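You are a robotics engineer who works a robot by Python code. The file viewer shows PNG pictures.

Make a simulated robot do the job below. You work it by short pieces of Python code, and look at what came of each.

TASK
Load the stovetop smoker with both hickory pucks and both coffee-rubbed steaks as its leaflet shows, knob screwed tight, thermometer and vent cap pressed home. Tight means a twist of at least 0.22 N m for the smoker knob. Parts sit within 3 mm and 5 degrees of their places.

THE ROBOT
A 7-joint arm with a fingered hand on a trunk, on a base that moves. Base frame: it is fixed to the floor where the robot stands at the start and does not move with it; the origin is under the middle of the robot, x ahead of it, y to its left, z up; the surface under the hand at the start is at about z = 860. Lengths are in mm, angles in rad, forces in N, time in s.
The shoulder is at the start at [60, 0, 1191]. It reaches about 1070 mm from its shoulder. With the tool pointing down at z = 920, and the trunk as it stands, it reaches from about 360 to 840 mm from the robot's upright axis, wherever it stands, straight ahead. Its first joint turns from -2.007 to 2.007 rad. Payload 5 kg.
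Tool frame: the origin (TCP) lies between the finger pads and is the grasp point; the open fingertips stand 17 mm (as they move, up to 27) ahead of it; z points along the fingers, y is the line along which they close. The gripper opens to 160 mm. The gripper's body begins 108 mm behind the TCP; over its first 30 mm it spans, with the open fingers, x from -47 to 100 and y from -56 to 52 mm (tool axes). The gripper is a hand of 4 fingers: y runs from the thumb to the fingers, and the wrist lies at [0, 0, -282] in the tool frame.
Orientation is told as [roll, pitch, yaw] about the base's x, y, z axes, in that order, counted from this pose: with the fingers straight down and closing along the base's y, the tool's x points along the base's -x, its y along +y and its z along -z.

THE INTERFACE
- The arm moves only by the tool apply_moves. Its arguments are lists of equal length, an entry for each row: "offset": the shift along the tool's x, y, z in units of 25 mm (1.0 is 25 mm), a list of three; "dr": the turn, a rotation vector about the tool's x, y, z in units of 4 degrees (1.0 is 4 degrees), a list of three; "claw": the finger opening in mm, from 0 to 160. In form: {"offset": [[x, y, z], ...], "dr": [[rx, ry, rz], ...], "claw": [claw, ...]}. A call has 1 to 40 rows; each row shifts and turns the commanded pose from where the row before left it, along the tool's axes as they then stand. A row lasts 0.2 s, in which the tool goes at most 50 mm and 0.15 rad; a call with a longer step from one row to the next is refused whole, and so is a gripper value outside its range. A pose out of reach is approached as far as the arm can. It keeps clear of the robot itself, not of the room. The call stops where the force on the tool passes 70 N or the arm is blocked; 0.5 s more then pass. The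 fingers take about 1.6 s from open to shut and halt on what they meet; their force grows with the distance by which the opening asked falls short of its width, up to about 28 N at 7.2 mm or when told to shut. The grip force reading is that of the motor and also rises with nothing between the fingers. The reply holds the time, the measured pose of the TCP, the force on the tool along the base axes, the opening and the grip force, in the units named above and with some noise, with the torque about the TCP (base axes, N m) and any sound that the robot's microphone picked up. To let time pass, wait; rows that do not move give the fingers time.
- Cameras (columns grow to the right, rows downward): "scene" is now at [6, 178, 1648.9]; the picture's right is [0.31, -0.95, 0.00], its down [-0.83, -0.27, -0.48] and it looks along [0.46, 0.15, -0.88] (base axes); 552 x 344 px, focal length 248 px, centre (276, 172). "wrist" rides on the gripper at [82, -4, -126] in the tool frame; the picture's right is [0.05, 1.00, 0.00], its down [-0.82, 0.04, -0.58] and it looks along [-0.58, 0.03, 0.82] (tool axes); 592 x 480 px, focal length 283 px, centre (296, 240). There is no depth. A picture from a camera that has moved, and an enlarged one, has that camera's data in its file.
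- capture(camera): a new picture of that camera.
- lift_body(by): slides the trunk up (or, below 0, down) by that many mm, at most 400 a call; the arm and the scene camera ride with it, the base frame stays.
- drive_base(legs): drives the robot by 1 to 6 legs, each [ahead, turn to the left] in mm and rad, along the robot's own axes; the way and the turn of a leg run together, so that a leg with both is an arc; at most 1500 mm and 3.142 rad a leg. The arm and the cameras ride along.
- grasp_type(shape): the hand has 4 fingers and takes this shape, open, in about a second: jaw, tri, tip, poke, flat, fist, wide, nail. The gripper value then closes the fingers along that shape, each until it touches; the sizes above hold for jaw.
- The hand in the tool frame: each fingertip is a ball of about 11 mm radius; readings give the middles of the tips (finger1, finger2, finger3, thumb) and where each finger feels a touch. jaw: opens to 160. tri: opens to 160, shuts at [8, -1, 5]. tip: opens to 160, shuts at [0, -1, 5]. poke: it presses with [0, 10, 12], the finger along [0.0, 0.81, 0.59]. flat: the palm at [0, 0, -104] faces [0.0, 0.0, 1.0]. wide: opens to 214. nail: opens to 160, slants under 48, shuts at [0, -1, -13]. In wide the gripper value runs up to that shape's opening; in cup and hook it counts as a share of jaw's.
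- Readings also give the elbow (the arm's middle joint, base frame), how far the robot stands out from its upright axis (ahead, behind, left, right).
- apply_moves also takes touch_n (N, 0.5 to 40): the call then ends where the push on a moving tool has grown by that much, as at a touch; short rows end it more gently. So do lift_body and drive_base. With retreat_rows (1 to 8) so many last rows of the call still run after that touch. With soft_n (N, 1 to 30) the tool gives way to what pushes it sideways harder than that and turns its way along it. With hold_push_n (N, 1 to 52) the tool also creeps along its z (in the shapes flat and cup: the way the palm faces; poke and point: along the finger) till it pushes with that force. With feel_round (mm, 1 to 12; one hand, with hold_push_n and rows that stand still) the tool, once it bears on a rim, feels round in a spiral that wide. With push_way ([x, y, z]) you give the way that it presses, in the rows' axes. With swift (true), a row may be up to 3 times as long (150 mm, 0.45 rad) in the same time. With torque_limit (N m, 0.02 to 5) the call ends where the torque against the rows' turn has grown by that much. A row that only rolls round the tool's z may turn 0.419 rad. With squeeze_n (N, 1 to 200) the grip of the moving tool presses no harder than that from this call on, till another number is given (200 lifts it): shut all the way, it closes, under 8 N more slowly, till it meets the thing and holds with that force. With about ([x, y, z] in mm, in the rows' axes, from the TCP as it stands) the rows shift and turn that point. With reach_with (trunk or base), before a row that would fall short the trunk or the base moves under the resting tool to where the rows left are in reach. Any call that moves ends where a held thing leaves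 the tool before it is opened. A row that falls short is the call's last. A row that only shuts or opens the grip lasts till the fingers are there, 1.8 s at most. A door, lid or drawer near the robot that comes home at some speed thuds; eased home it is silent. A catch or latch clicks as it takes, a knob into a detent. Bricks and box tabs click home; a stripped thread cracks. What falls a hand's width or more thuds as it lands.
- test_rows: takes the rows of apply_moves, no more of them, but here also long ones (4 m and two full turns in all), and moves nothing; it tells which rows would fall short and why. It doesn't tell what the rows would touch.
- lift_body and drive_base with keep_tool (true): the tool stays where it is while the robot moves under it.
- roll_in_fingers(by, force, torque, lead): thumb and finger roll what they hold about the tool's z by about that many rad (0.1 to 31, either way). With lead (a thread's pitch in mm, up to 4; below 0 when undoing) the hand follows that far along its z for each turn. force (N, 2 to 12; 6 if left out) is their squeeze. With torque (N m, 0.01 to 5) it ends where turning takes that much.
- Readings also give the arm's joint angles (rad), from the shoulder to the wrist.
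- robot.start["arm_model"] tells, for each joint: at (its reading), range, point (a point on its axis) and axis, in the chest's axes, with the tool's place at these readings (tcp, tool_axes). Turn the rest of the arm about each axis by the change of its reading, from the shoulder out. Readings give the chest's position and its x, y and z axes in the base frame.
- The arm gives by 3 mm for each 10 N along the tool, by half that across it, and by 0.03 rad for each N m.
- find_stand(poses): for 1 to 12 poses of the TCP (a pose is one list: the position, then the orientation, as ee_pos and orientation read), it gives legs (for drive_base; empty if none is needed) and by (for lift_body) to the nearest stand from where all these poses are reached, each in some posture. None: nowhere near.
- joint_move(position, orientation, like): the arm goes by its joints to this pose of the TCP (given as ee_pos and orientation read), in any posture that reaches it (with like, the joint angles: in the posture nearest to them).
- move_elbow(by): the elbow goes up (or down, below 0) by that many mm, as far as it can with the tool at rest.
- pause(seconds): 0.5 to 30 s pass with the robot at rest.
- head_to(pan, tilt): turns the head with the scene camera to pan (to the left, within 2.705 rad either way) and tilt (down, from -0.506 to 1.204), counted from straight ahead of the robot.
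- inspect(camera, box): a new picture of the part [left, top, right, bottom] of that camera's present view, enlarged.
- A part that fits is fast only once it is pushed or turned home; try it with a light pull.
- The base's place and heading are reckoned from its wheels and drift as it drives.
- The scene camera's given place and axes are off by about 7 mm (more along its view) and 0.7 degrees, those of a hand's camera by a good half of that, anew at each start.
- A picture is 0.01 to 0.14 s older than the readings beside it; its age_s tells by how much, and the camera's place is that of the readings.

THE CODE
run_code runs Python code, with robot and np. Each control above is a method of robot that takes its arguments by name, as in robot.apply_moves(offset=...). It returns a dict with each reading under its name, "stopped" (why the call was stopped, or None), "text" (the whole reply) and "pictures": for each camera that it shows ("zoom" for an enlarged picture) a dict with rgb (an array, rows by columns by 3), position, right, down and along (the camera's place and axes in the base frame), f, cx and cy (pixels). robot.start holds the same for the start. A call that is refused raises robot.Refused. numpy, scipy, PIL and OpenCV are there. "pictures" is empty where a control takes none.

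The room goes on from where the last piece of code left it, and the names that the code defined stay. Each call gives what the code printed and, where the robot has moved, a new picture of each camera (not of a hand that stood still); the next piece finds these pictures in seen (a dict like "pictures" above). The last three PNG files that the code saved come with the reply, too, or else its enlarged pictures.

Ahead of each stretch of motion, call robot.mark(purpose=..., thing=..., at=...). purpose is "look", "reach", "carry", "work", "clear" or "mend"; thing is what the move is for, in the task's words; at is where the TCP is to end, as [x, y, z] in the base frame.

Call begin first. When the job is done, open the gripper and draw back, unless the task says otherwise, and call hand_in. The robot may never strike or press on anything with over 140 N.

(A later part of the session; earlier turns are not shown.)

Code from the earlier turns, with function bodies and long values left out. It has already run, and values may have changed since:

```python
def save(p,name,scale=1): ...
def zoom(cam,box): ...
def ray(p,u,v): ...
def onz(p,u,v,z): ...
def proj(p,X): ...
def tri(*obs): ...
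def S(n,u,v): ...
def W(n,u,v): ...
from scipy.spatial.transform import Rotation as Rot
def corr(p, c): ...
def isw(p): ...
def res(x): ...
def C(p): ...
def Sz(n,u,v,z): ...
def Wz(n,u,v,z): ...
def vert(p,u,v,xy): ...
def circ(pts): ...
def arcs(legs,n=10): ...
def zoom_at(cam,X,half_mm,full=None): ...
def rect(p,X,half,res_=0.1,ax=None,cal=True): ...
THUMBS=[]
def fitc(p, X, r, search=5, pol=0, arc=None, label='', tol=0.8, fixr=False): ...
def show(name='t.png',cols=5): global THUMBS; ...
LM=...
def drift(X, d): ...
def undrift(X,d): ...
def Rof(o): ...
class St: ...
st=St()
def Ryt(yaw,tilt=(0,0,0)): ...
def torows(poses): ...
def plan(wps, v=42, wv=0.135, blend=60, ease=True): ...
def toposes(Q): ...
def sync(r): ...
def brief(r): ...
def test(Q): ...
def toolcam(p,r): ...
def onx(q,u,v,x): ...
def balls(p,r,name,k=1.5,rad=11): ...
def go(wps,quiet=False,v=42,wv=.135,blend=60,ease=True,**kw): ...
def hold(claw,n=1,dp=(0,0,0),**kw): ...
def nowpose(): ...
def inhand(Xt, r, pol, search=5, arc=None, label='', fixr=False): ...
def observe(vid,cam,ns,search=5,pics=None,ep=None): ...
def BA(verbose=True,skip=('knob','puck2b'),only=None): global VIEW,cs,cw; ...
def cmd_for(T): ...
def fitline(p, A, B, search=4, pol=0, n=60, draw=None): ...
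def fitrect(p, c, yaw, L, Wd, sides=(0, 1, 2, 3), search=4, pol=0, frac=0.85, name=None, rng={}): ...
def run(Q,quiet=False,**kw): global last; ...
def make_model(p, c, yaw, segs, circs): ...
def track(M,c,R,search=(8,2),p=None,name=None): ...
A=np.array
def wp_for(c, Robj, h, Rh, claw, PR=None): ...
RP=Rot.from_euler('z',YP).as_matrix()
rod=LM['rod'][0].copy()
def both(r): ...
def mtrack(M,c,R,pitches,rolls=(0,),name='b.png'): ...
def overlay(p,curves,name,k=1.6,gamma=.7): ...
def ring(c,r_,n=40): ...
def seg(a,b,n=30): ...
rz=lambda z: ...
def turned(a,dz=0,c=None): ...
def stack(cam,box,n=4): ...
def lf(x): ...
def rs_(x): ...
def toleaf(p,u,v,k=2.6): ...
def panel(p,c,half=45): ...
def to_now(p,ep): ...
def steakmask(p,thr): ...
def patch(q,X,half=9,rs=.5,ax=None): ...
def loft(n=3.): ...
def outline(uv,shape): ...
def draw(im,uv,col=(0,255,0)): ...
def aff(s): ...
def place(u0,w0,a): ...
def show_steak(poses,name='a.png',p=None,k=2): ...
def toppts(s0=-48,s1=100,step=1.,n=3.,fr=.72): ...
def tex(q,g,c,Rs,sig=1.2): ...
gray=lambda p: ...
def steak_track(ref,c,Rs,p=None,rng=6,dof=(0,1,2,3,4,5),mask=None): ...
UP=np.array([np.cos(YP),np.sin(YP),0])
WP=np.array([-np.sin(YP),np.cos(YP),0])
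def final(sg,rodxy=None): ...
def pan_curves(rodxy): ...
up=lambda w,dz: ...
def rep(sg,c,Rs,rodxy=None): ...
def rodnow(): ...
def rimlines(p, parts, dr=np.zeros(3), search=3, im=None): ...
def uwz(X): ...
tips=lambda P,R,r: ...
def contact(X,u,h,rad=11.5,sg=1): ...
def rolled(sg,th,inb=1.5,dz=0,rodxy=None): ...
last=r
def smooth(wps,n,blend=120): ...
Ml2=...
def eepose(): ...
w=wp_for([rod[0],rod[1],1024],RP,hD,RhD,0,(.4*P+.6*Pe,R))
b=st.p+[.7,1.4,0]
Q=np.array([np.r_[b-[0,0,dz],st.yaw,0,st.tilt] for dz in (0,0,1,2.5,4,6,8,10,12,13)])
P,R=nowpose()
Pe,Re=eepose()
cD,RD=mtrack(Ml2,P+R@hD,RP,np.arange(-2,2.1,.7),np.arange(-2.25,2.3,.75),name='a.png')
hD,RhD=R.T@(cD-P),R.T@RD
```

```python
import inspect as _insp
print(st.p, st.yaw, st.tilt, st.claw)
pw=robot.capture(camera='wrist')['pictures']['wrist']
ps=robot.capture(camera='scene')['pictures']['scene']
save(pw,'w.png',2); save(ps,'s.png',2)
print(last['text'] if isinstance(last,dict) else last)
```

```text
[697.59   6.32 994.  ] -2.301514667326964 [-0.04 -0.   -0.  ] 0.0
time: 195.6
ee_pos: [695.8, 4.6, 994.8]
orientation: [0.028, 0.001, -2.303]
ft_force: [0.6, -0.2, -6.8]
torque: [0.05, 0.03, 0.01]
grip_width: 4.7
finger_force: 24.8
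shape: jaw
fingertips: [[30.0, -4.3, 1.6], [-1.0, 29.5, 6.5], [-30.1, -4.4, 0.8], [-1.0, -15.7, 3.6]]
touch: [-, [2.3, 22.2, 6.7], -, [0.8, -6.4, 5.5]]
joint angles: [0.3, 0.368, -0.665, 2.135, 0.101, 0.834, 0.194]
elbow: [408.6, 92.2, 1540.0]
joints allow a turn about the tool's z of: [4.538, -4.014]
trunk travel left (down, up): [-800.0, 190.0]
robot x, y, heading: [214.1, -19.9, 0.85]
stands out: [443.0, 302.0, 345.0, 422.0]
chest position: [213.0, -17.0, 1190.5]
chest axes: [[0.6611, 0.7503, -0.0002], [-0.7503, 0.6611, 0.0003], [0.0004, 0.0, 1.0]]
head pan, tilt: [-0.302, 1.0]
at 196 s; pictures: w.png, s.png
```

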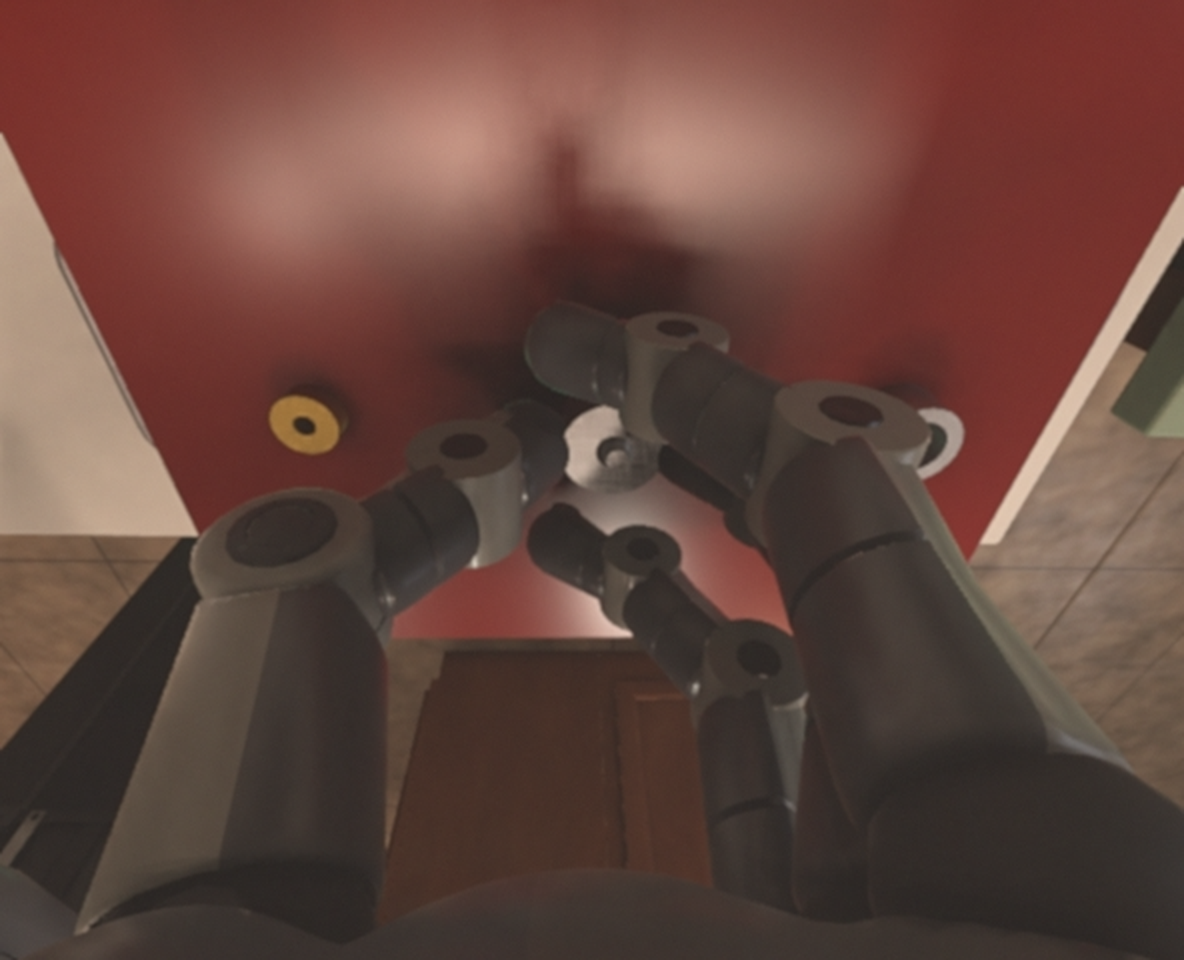

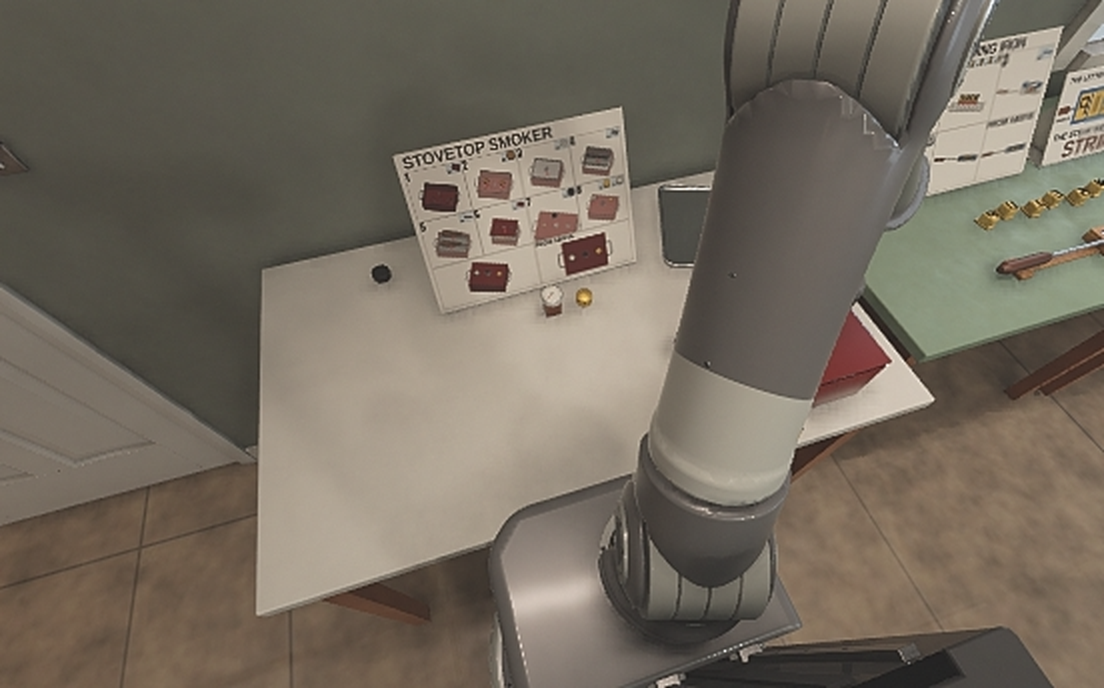

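```python
robot.mark(purpose='carry',thing='lid',at=[696.3,4.2,980])
p0=st.p.copy()
Q=np.array([np.r_[p0+A([0.5,-0.5,0])*min(1,i/2)+A([0,0,-2.0*i]),st.yaw,0,st.tilt] for i in range(1,10)])
r=run(Q,touch_n=6)
```

```text
time: 197.7
ee_pos: [697.1, 4.3, 982.9]
orientation: [0.028, 0.0, -2.305]
ft_force: [-0.6, 0.1, -4.8]
torque: [0.03, 0.04, 0.01]
grip_width: 4.7
finger_force: 25.2
fingertips: [[30.0, -4.3, 1.6], [-1.0, 29.5, 6.5], [-30.1, -4.4, 0.8], [-1.0, -15.7, 3.6]]
touch: [-, [1.7, 21.7, 7.1], -, [1.6, -5.6, 5.2]]
joint angles: [0.318, 0.391, -0.649, 2.136, 0.131, 0.806, 0.182]
joints allow a turn about the tool's z of: [4.538, -4.189]
stopped in row 8: the force on the tool changed by as much as was asked; the commanded pose now lies on the row's line, as far along as the tool got
meas-cmd [-0.99 -1.52  0.  ] [ 0.38  0.23 -0.2 ] stopped stopped in row 8: the force on the tool changed by as much as was asked; the commanded pose now lies on the row's line, as far along as the tool got
at 198 s; pictures: scene, wrist
```

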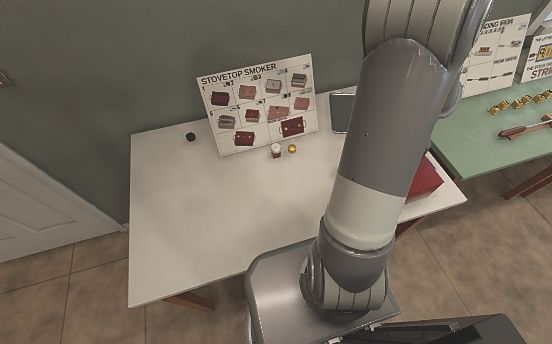

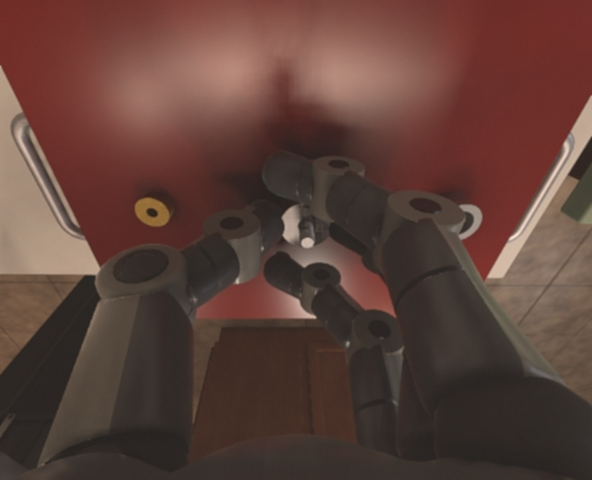

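```python
P,R=nowpose()
c=P+R@hD; Ro=R@RhD
print('pred',c,np.degrees(Rot.from_matrix(Ro).as_euler('xyz')))
res=mtrack(Ml2,c,Ro,(-1,0,1),(-1,0,1))
print(res[0],np.degrees(Rot.from_matrix(res[1]).as_euler('xyz')))
z=zoom('wrist',[260,180,360,270]); save(z,'z.png',1)
```

```text
pred [704.75   0.45 981.06] [ -0.21   0.25 -40.93]
  start (0, -1, 1, 2)
  obj [705.18   1.07 982.16] rpy [ -0.    -0.35 -40.57] cost 10.6 sd [0.08 0.1  0.16] [0.07 0.09 0.08]
[705.18   1.07 982.16] [ -0.    -0.35 -40.57]
at 198 s; pictures: b.png, z.png
```

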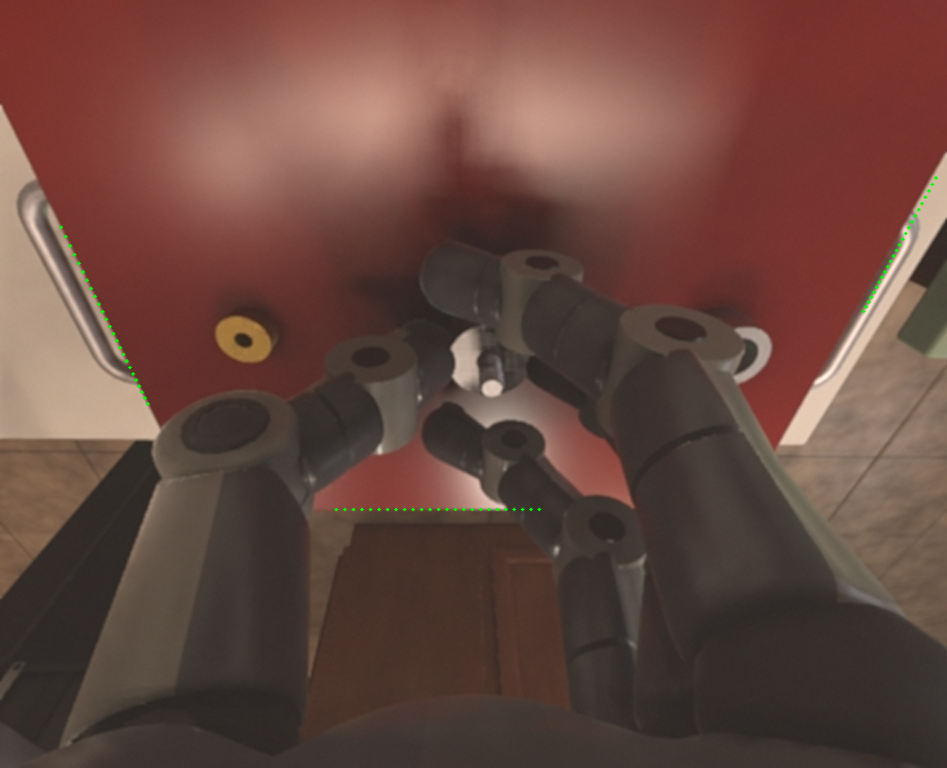

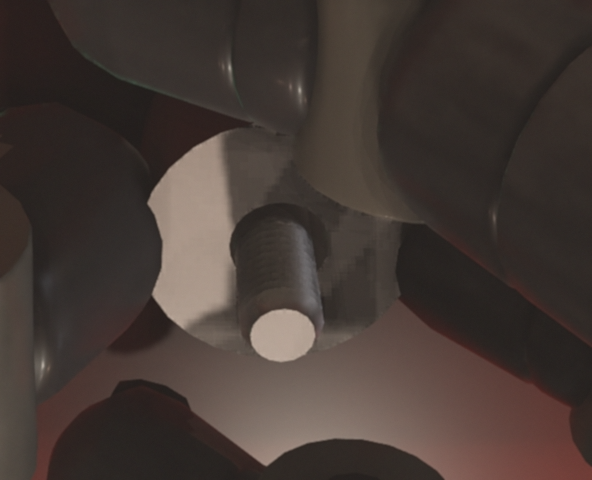

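```python
robot.mark(purpose='work',thing='lid',at=[697,4.3,979])
p0=st.p.copy()
Q=np.array([np.r_[p0+A([0,0,-min(i,5)*1.0]),st.yaw,0,st.tilt] for i in range(1,8)])
r=run(Q)
P,R=nowpose()
c=P+R@hD; Ro=R@RhD
res=mtrack(Ml2,c,Ro,(-1,0,1),(-1,0,1))
z=zoom('wrist',[260,180,360,270]); save(z,'z.png',1)
```

```text
time: 199.2
ee_pos: [697.3, 4.3, 982.4]
orientation: [0.03, 0.001, -2.306]
ft_force: [0.1, -2.2, 4.4]
mean force: [-0.76, -1.91, 4.65]
torque: [-0.07, -0.01, 0.0]
grip_width: 4.7
finger_force: 25.3
fingertips: [[30.0, -4.3, 1.6], [-1.0, 29.5, 6.5], [-30.1, -4.4, 0.8], [0.0, -14.8, 4.6]]
touch: [-, [2.5, 21.9, 5.4], -, [0.8, -5.8, 4.3]]
joint angles: [0.316, 0.391, -0.649, 2.14, 0.136, 0.798, 0.185]
joints allow a turn about the tool's z of: [4.538, -4.189]
meas-cmd [-0.79 -1.52  4.5 ] [ 0.34  0.1  -0.26] stopped None
  start (0, 0, 0, 1)
  obj [704.96   0.62 980.99] rpy [ -0.24  -0.27 -40.78] cost 17.5 sd [0.1  0.12 0.21] [0.1  0.11 0.09]
at 199 s; pictures: scene, wrist, b.png, z.png
```

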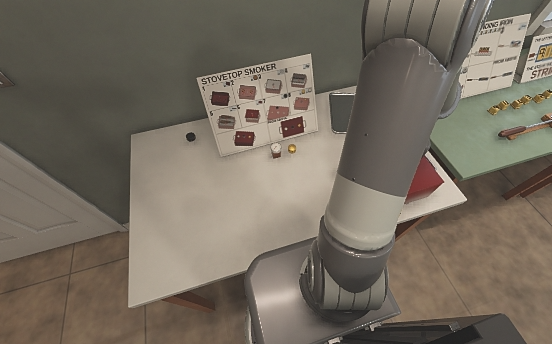

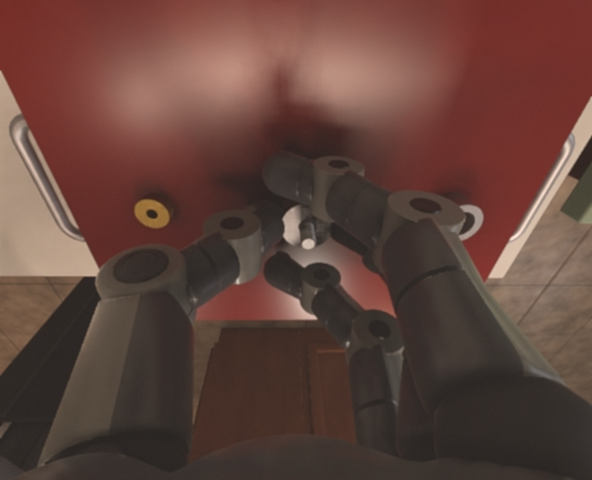

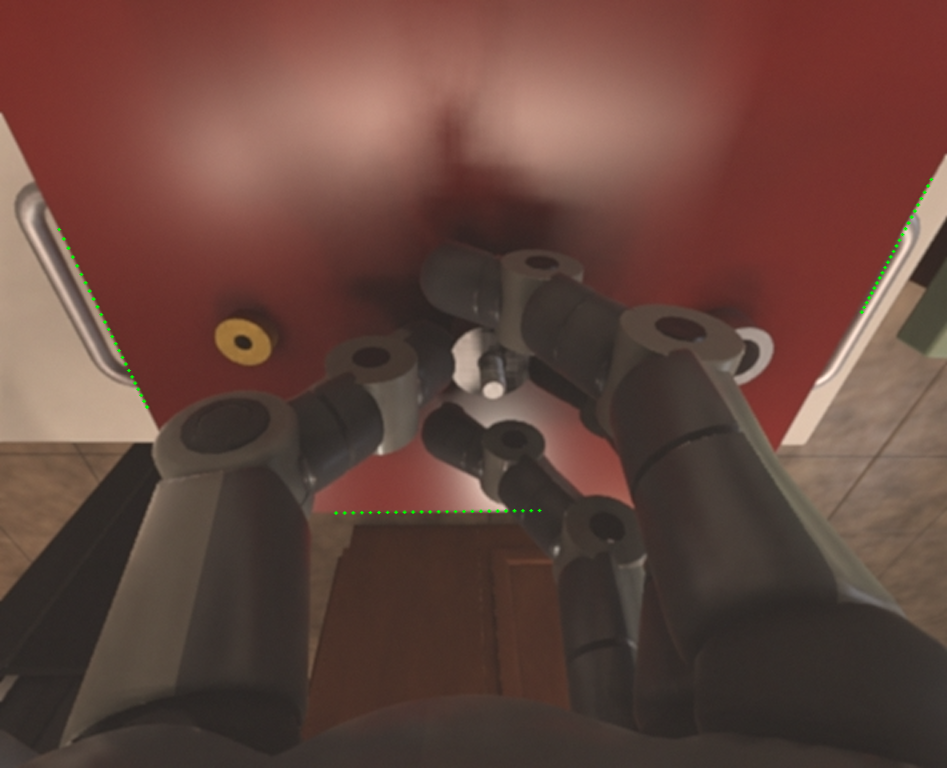

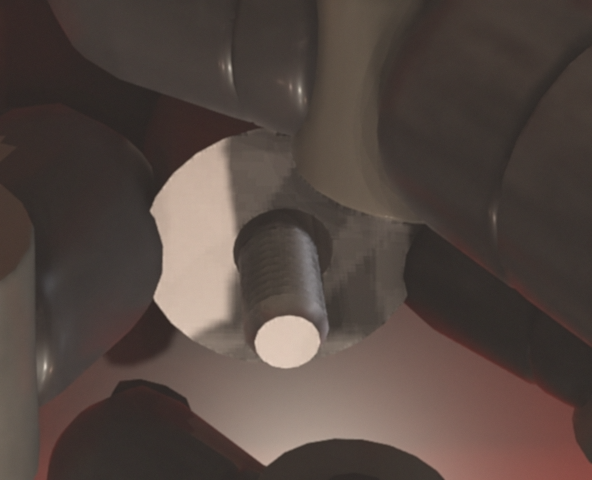

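```python
for j in robot.start['arm_model']['joints'] if isinstance(robot.start['arm_model'],dict) and 'joints' in robot.start['arm_model'] else [robot.start['arm_model']]:
    print(j)
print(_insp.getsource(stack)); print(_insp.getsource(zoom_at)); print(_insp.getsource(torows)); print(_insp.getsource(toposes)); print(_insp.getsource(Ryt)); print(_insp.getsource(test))
zk=stack('scene',[176,127,206,146],6); save(zk,'zk.png',2)
zt=stack('scene',[264,139,304,164],6); save(zt,'zt.png',2)
zl=stack('scene',[262,92,316,126],6); save(zl,'zl.png',2)
print({k:np.round(v,1) for k,v in LM.items()})
```

```text
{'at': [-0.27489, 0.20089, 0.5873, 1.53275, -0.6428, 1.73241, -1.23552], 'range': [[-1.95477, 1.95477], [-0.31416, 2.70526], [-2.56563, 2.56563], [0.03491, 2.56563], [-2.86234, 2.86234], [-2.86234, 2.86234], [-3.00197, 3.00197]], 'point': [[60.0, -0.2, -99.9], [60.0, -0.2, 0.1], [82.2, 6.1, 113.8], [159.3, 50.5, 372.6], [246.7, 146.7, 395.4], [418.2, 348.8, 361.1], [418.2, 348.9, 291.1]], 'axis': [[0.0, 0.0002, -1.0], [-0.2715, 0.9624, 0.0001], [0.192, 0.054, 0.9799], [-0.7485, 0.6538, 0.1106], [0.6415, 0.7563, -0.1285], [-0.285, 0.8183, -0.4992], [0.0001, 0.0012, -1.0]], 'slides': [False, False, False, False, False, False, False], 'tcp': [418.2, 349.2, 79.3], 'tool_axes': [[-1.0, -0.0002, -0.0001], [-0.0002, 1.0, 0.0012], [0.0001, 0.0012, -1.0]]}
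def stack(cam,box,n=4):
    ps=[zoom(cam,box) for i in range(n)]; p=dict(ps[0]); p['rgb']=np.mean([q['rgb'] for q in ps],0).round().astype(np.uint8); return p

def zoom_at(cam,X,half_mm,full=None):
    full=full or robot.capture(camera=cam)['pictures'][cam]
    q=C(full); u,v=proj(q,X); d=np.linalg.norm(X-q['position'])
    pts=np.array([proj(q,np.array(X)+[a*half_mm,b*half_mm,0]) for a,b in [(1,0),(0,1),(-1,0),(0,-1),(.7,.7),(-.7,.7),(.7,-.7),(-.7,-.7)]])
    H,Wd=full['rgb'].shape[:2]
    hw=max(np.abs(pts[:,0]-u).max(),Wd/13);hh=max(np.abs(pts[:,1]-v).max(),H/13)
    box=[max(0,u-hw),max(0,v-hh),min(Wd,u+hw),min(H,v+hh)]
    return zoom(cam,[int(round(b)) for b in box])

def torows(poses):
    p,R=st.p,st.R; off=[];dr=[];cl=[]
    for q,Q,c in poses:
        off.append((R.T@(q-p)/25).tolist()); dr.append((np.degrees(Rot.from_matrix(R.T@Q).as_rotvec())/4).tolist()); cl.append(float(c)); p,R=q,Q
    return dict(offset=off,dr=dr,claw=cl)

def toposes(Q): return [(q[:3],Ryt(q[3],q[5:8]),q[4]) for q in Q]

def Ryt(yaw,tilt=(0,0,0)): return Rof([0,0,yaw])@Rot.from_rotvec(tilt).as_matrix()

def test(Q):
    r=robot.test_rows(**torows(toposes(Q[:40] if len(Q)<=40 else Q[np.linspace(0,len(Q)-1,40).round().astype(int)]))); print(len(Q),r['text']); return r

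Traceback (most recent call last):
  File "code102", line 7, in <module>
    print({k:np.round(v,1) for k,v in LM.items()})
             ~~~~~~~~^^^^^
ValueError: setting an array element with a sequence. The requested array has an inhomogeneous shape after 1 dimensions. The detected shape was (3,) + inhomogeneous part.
at 199 s; pictures: zk.png, zt.png, zl.png
```

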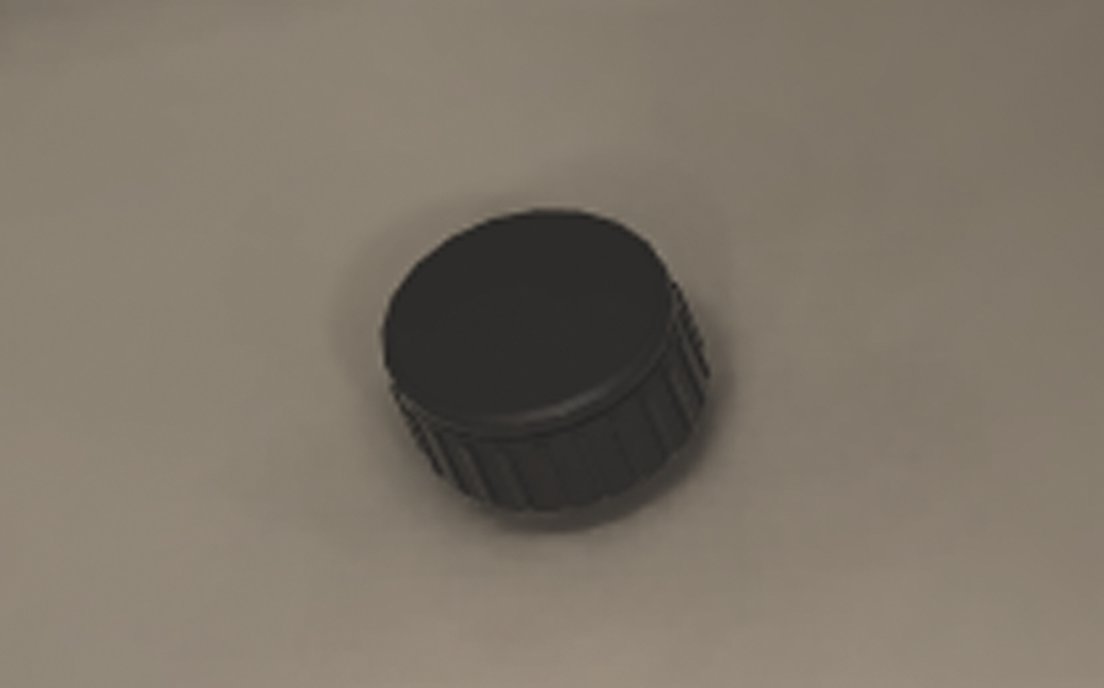

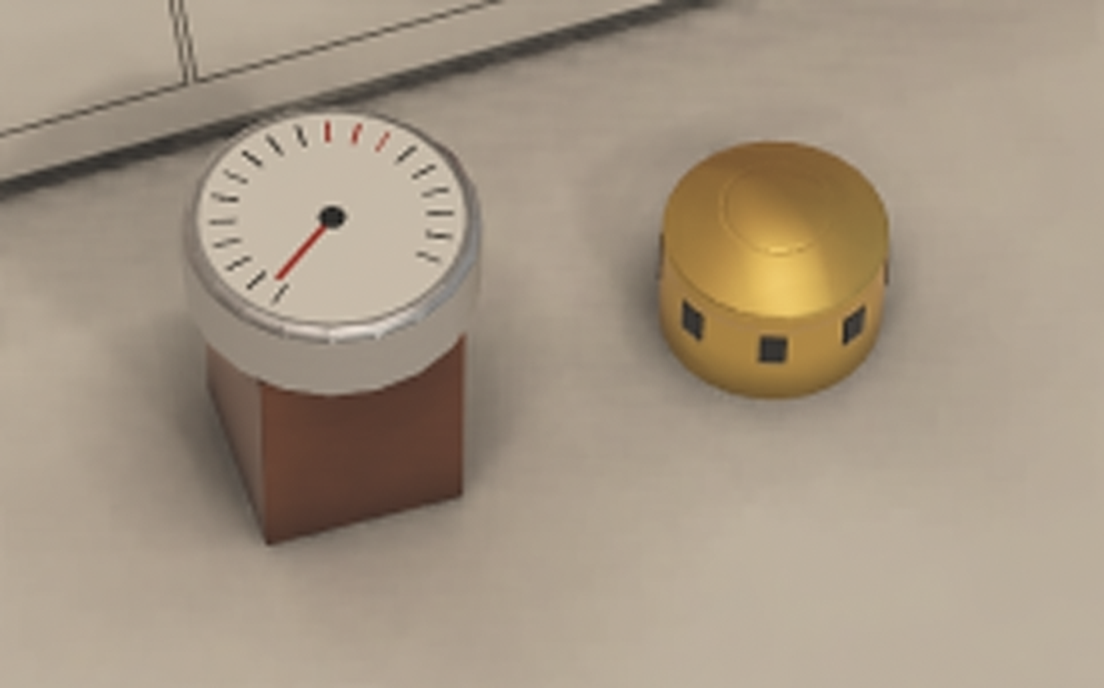

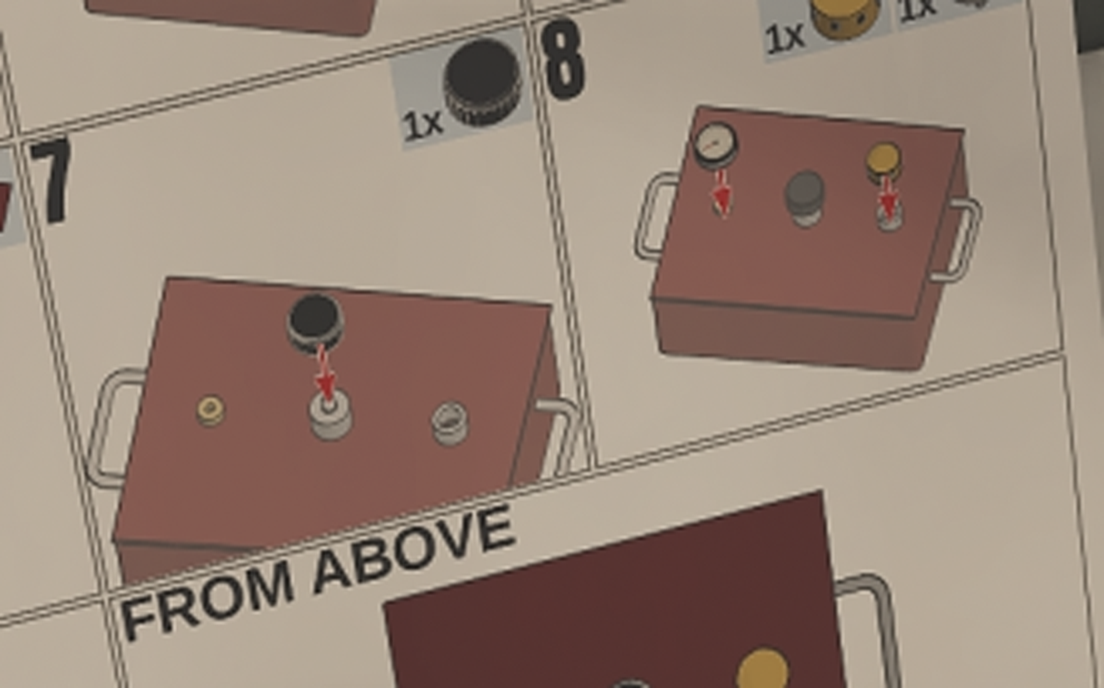

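```python
print(LM)
z1=stack('scene',[280,92,294,101],8); save(z1,'z1.png',2)
z2=stack('scene',[296,88,314,99],8); save(z2,'z2.png',2)
for zz in (880,885,890):
    THUMBS.clear()
    X=onz(C(zk),530/2,315/2,zz)
    Y,d,o=fitc(zk,X,18.5,3,1,label='top'); print(zz,Y,d)
show('t.png')
```

```text
{'tray hole': [array([440.77, 279.38, 904.89]), 4.9, 1], 'lid hub': [array([299.15, 615.92, 890.37]), 13.9, -1], 'lid vent': [array([360.24, 556.84, 886.28]), 12, -1], 'grommet': [array([238.05, 675.  , 878.43]), 9, -1], 'therm': [array([614.03, 398.33, 911.33]), 1.8, 1], 'puck1': [array([516.59, 446.45, 876.32]), 21.7, 0], 'puck2': [array([401.39, 783.3 , 876.33]), 21.7, 0], 'rack hole': [array([156.18, 442.02, 917.21]), 4.9, 1], 'knob': [array([494.02, 731.66, 891.57]), 18.5, 0], 'rod': [array([703.99,   0.26, 994.29]), 2.7, 0], 'ringR': [array([756.62, -45.89, 869.12]), 27, -1], 'ringL': [array([651.28,  46.46, 869.11]), 27, -1], 'puck2b': [array([431.61, 833.54, 875.44]), 21.6, 0]}
880 [501.34 744.81 880.  ] 36.85509954094248
885 [498.83 740.48 885.  ] 36.66724615418807
890 [496.32 736.2  890.  ] 36.40807980257674
at 199 s; pictures: z1.png, z2.png, t.png
```

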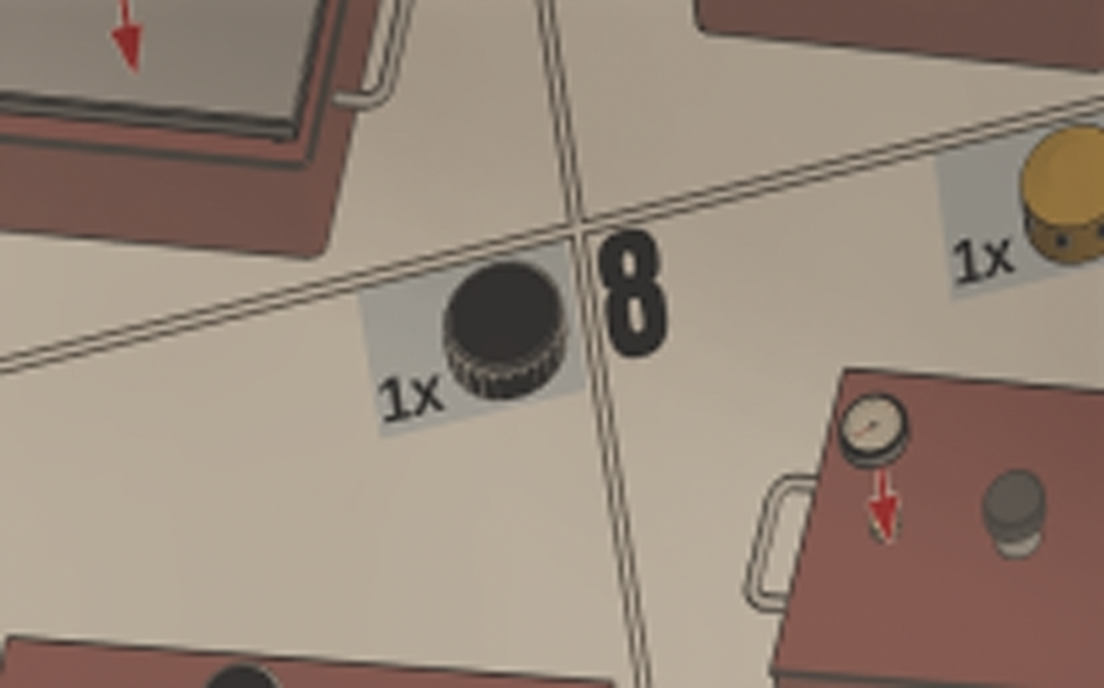

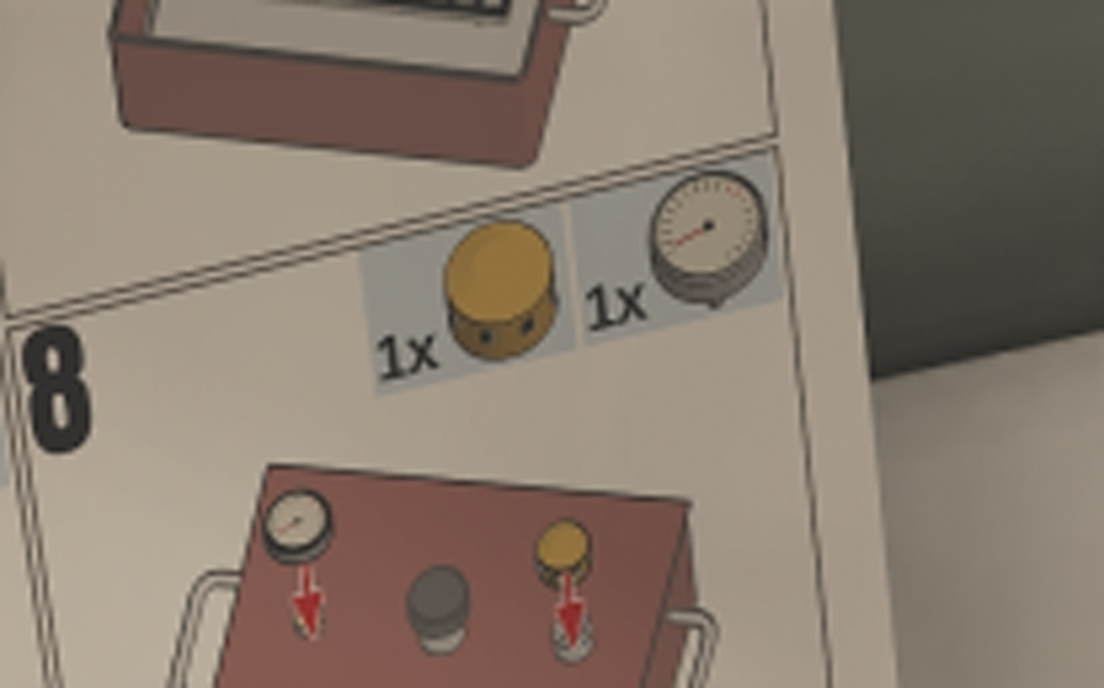

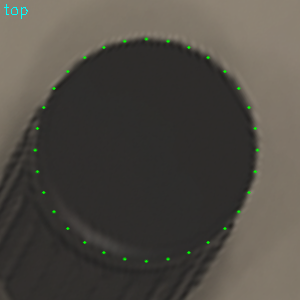

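```python
robot.mark(purpose='clear',thing='lid',at=[690,20,1075])
p1=st.p+A([0,0,4.0])
Q=[np.r_[p1,st.yaw,0,st.tilt],np.r_[p1,st.yaw,48,st.tilt]]
r=run(np.array(Q),squeeze_n=25)
if r['grip_width']>40:
    r=go([(p1+[0,0,45],st.yaw,56),([690,20,1075],st.yaw+0.15,70)],blend=25)
    r=robot.grasp_type(shape='tri'); last=r; st.claw=160; brief(r)
```

```text
time: 201.1
ee_pos: [698.4, 5.8, 981.1]
orientation: [0.03, 0.002, -2.304]
ft_force: [0.1, 0.1, 0.6]
torque: [0.0, -0.01, -0.01]
grip_width: 48.2
finger_force: 0.1
fingertips: [[29.8, 34.1, 6.1], [-0.2, 36.8, 7.1], [-30.4, 34.2, 7.8], [0.6, -36.5, 3.9]]
joint angles: [0.316, 0.394, -0.648, 2.138, 0.136, 0.801, 0.185]
joints allow a turn about the tool's z of: [4.538, -4.189]
meas-cmd [ 0.31 -0.02 -0.8 ] [ 0.38  0.07 -0.14] stopped None
time: 202.7
ee_pos: [688.7, 18.4, 1073.1]
orientation: [-0.006, 0.004, -2.146]
ft_force: [0.1, -0.2, -0.4]
torque: [0.0, 0.01, -0.02]
grip_width: 69.4
finger_force: 0.0
fingertips: [[29.6, 44.6, 6.1], [0.0, 44.3, 7.2], [-30.0, 44.8, 6.2], [-0.2, -47.2, 3.7]]
joint angles: [0.248, 0.206, -0.684, 2.068, -0.12, 1.08, 0.108]
joints allow a turn about the tool's z of: [4.712, -3.142]
meas-cmd [-1.3 -1.6 -1.9] [0.38 0.16 0.32] stopped None
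time: 203.6
ee_pos: [688.6, 18.4, 1073.2]
orientation: [-0.006, 0.004, -2.146]
ft_force: [-0.4, 0.3, -0.5]
torque: [0.02, 0.01, 0.0]
grip_width: 159.4
finger_force: 0.0
fingertips: [[30.3, 90.3, 6.6], [0.0, 89.1, 8.0], [-30.2, 117.1, -10.0], [-0.1, -91.9, 4.9]]
joint angles: [0.248, 0.206, -0.684, 2.068, -0.12, 1.079, 0.108]
meas-cmd [-1.4 -1.6 -1.8] [0.38 0.16 0.32] stopped None
at 204 s; pictures: scene, wrist
```

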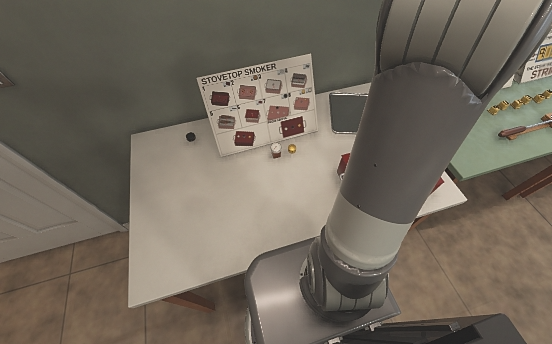

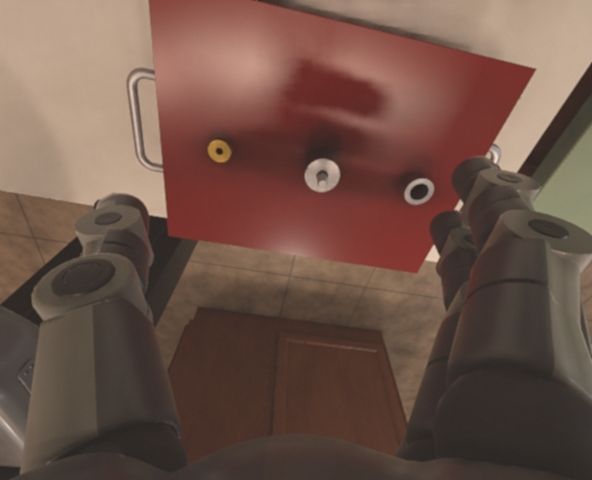

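```python
rod=LM['rod'][0]; print(UP,WP)
THUMBS.clear()
OBS2={}
def lidobs(tag,search=3,which=('rod','hub','grom','vent')):
    full=robot.capture(camera='wrist')['pictures']['wrist']; out={}
    for n in which:
        X,r,pol=LF[n]
        try:
            Y,d,o=fitc(zoom_at('wrist',X,r+search+3,full),X,r,search,pol,label=n); out[n]=(Y,d,o); print(n,Y,Y-X,round(d,2))
        except Exception as e: print(n,'fail',e)
    OBS2[tag]=out; return out
U3=np.r_[UP[:2],0]
LF={'rod':[rod.copy(),2.7,-1],'hub':[np.r_[rod[:2],980.7],13.9,-1],'grom':[np.r_[rod[:2],968.7]-84.9*U3,9,-1],'vent':[np.r_[rod[:2],976.6]+84.9*U3,12,-1]}
o=lidobs('a'); show('t.png')
KN=A([495.5,735,889.])
yk=np.radians(49)
W1=[([600,250,1085],st.yaw+(yk-st.yaw)*0.36,90),([470,520,1060],st.yaw+(yk-st.yaw)*0.8,70),([462,700,975],yk,64)]
W1=[w+([0,0,0],) for w in W1]
Q=plan(W1,blend=150); test(Q)
```

```text
[ 0.75 -0.66  0.  ] [0.66 0.75 0.  ]
rod [703.5    0.37 994.29] [-0.48  0.11  0.  ] 5.86
hub [704.46   0.84 980.7 ] [0.47 0.58 0.  ] 28.08
grom [640.02  56.78 968.7 ] [-0.13  0.55  0.  ] 18.08
vent [768.95 -55.12 976.6 ] [1.14 0.6  0.  ] 24.08
25 every row is in reach
fingertips at the last pose, as now bent (base frame): [[372.0, 735.0, 971.0], [392.0, 757.0, 971.0], [391.0, 797.0, 987.0], [528.0, 639.0, 972.0]]
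at 204 s; pictures: scene, wrist, t.png
```

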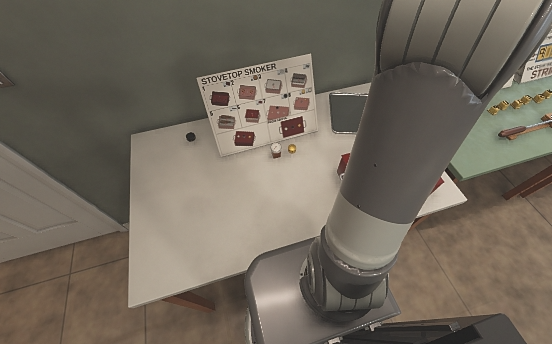

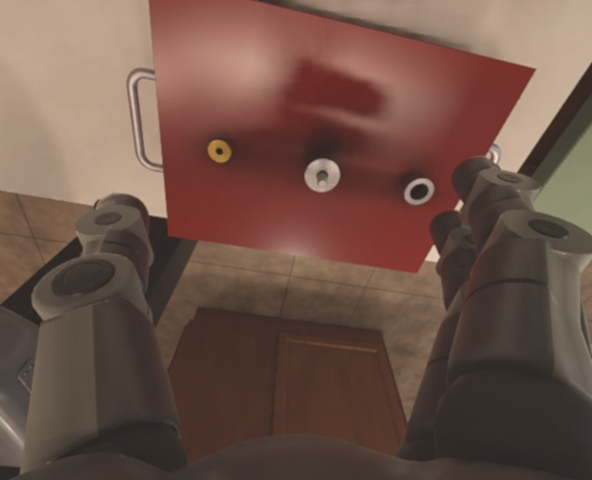

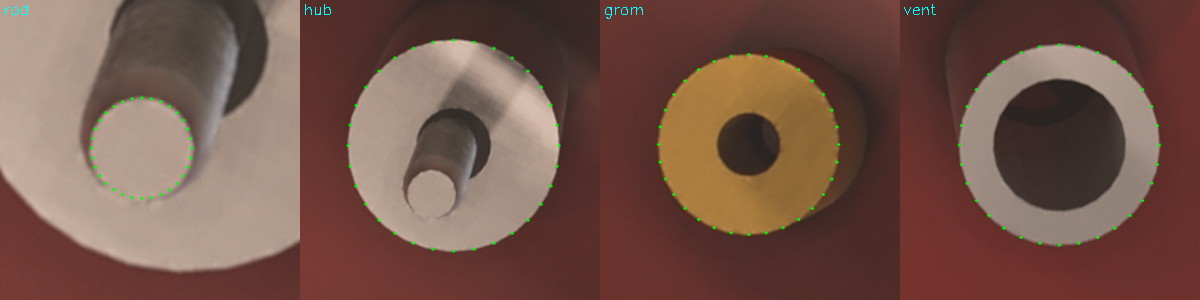

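```python
ps=robot.capture(camera='scene')['pictures']['scene']
z=zoom('scene',[100,60,260,250]); save(z,'z.png',2)
q=C(ps); O=A([491,582,0.]); U3t=A([.751,-.660,0]); W3t=A([.660,.751,0])
def uw(X): return np.round([(X-O)@U3t,(X-O)@W3t,X[2]-858.5],1)
for nm,(u,v,zz) in {'tab back L':(131.2,134.3,858.5),'tab back R':(355,86.5,858.5),'leaf BL':(221.5,156.3,858.5),'leaf TL':(196.3,77.5,1122),'wall floor':(127,231,0)}.items():
    print(nm,uw(onz(q,u,v,zz)))
print('knob',uw(KN))
print(z['rgb'].shape)
```

```text
tab back L [-344.1  233.6    0. ]
tab back R [702.5 227.3   0. ]
leaf BL [3.8 3.  0. ]
leaf TL [ -4.8 150.6 263.5]
wall floor [-783.1  240.5 -858.5]
knob [-97.6 117.9  30.5]
(344, 552, 3)
at 204 s; pictures: z.png
```

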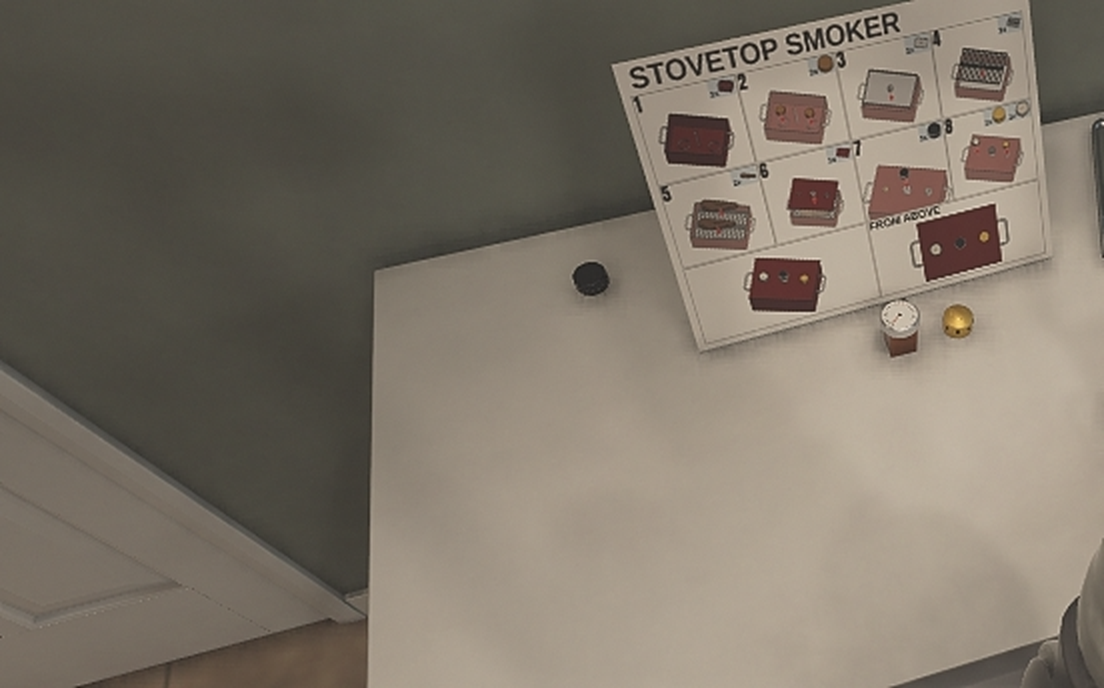

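```python
def tb(u,w,h): return O+u*U3t+w*W3t+[0,0,858.5+h]
robot.mark(purpose='reach',thing='smoker knob',at=[495,735,880])
y0=st.yaw
W1=[([590,250,1085],y0+(yk-y0)*0.36,100),([430,560,1055],y0+(yk-y0)*0.8,76),(tb(-133,92,125),yk,64)]
r=go(W1,blend=150)
```

```text
time: 209.3
ee_pos: [450.9, 737.3, 987.4]
orientation: [0.004, 0.0, 0.857]
ft_force: [0.1, -0.2, 0.5]
torque: [0.01, 0.02, 0.02]
grip_width: 64.3
finger_force: 0.1
fingertips: [[30.0, 41.9, 6.0], [0.0, 42.8, 5.7], [-30.3, 117.1, -7.6], [0.2, -44.9, 4.4]]
joint angles: [-0.396, 1.026, 0.12, 0.876, -0.532, 1.475, -1.513]
joints allow a turn about the tool's z of: [5.061, -1.571]
meas-cmd [-0.94 -1.57  3.9 ] [0.15 0.17 0.1 ] stopped None
at 209 s; pictures: scene, wrist
```

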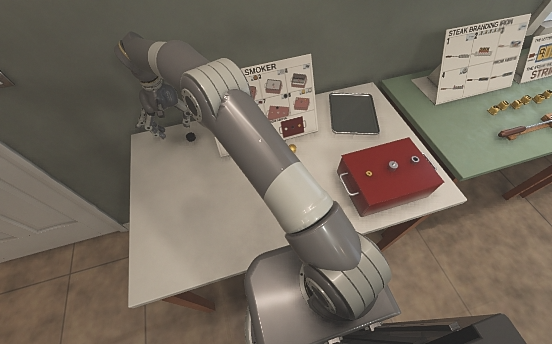

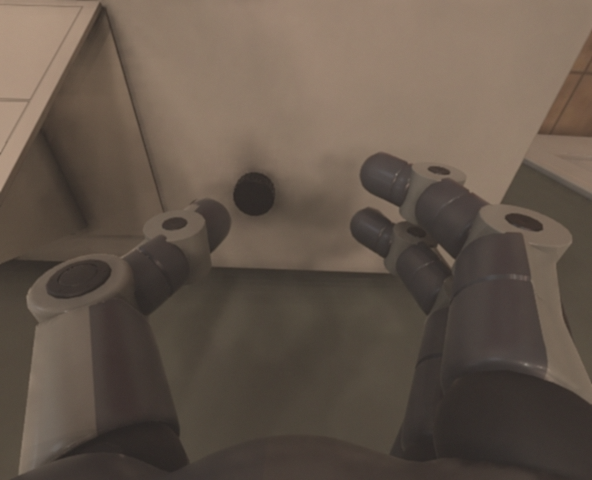

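```python
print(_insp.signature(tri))
THUMBS.clear()
zw=stack('wrist',[204,153,304,234],6); save(zw,'zw.png',2)
qw=C(zw)
for zz in (880,885,890):
    X=onz(C(robot.capture(camera='wrist')['pictures']['wrist']),254,196,zz)
    Y,d,ow=fitc(zw,X,18.5,3,1,arc=(np.radians(49),1.6),label='top'); print(zz,Y,d)
zk=stack('scene',[176,127,206,146],6)
Y,d,os_=fitc(zk,A([496.3,736.2,890]),18.3,3,1,arc=(np.radians(55),1.6),label='sc'); print(Y,d)
show('t.png')
z=zoom('wrist',[0,0,300,280]); z['rgb']=np.clip(z['rgb']*1.6,0,255).astype(np.uint8); save(z,'z.png',2)
```

```text
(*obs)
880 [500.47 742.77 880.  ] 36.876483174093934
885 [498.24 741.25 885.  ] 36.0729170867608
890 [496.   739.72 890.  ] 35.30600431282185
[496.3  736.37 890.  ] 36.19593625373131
at 209 s; pictures: zw.png, t.png, z.png
```

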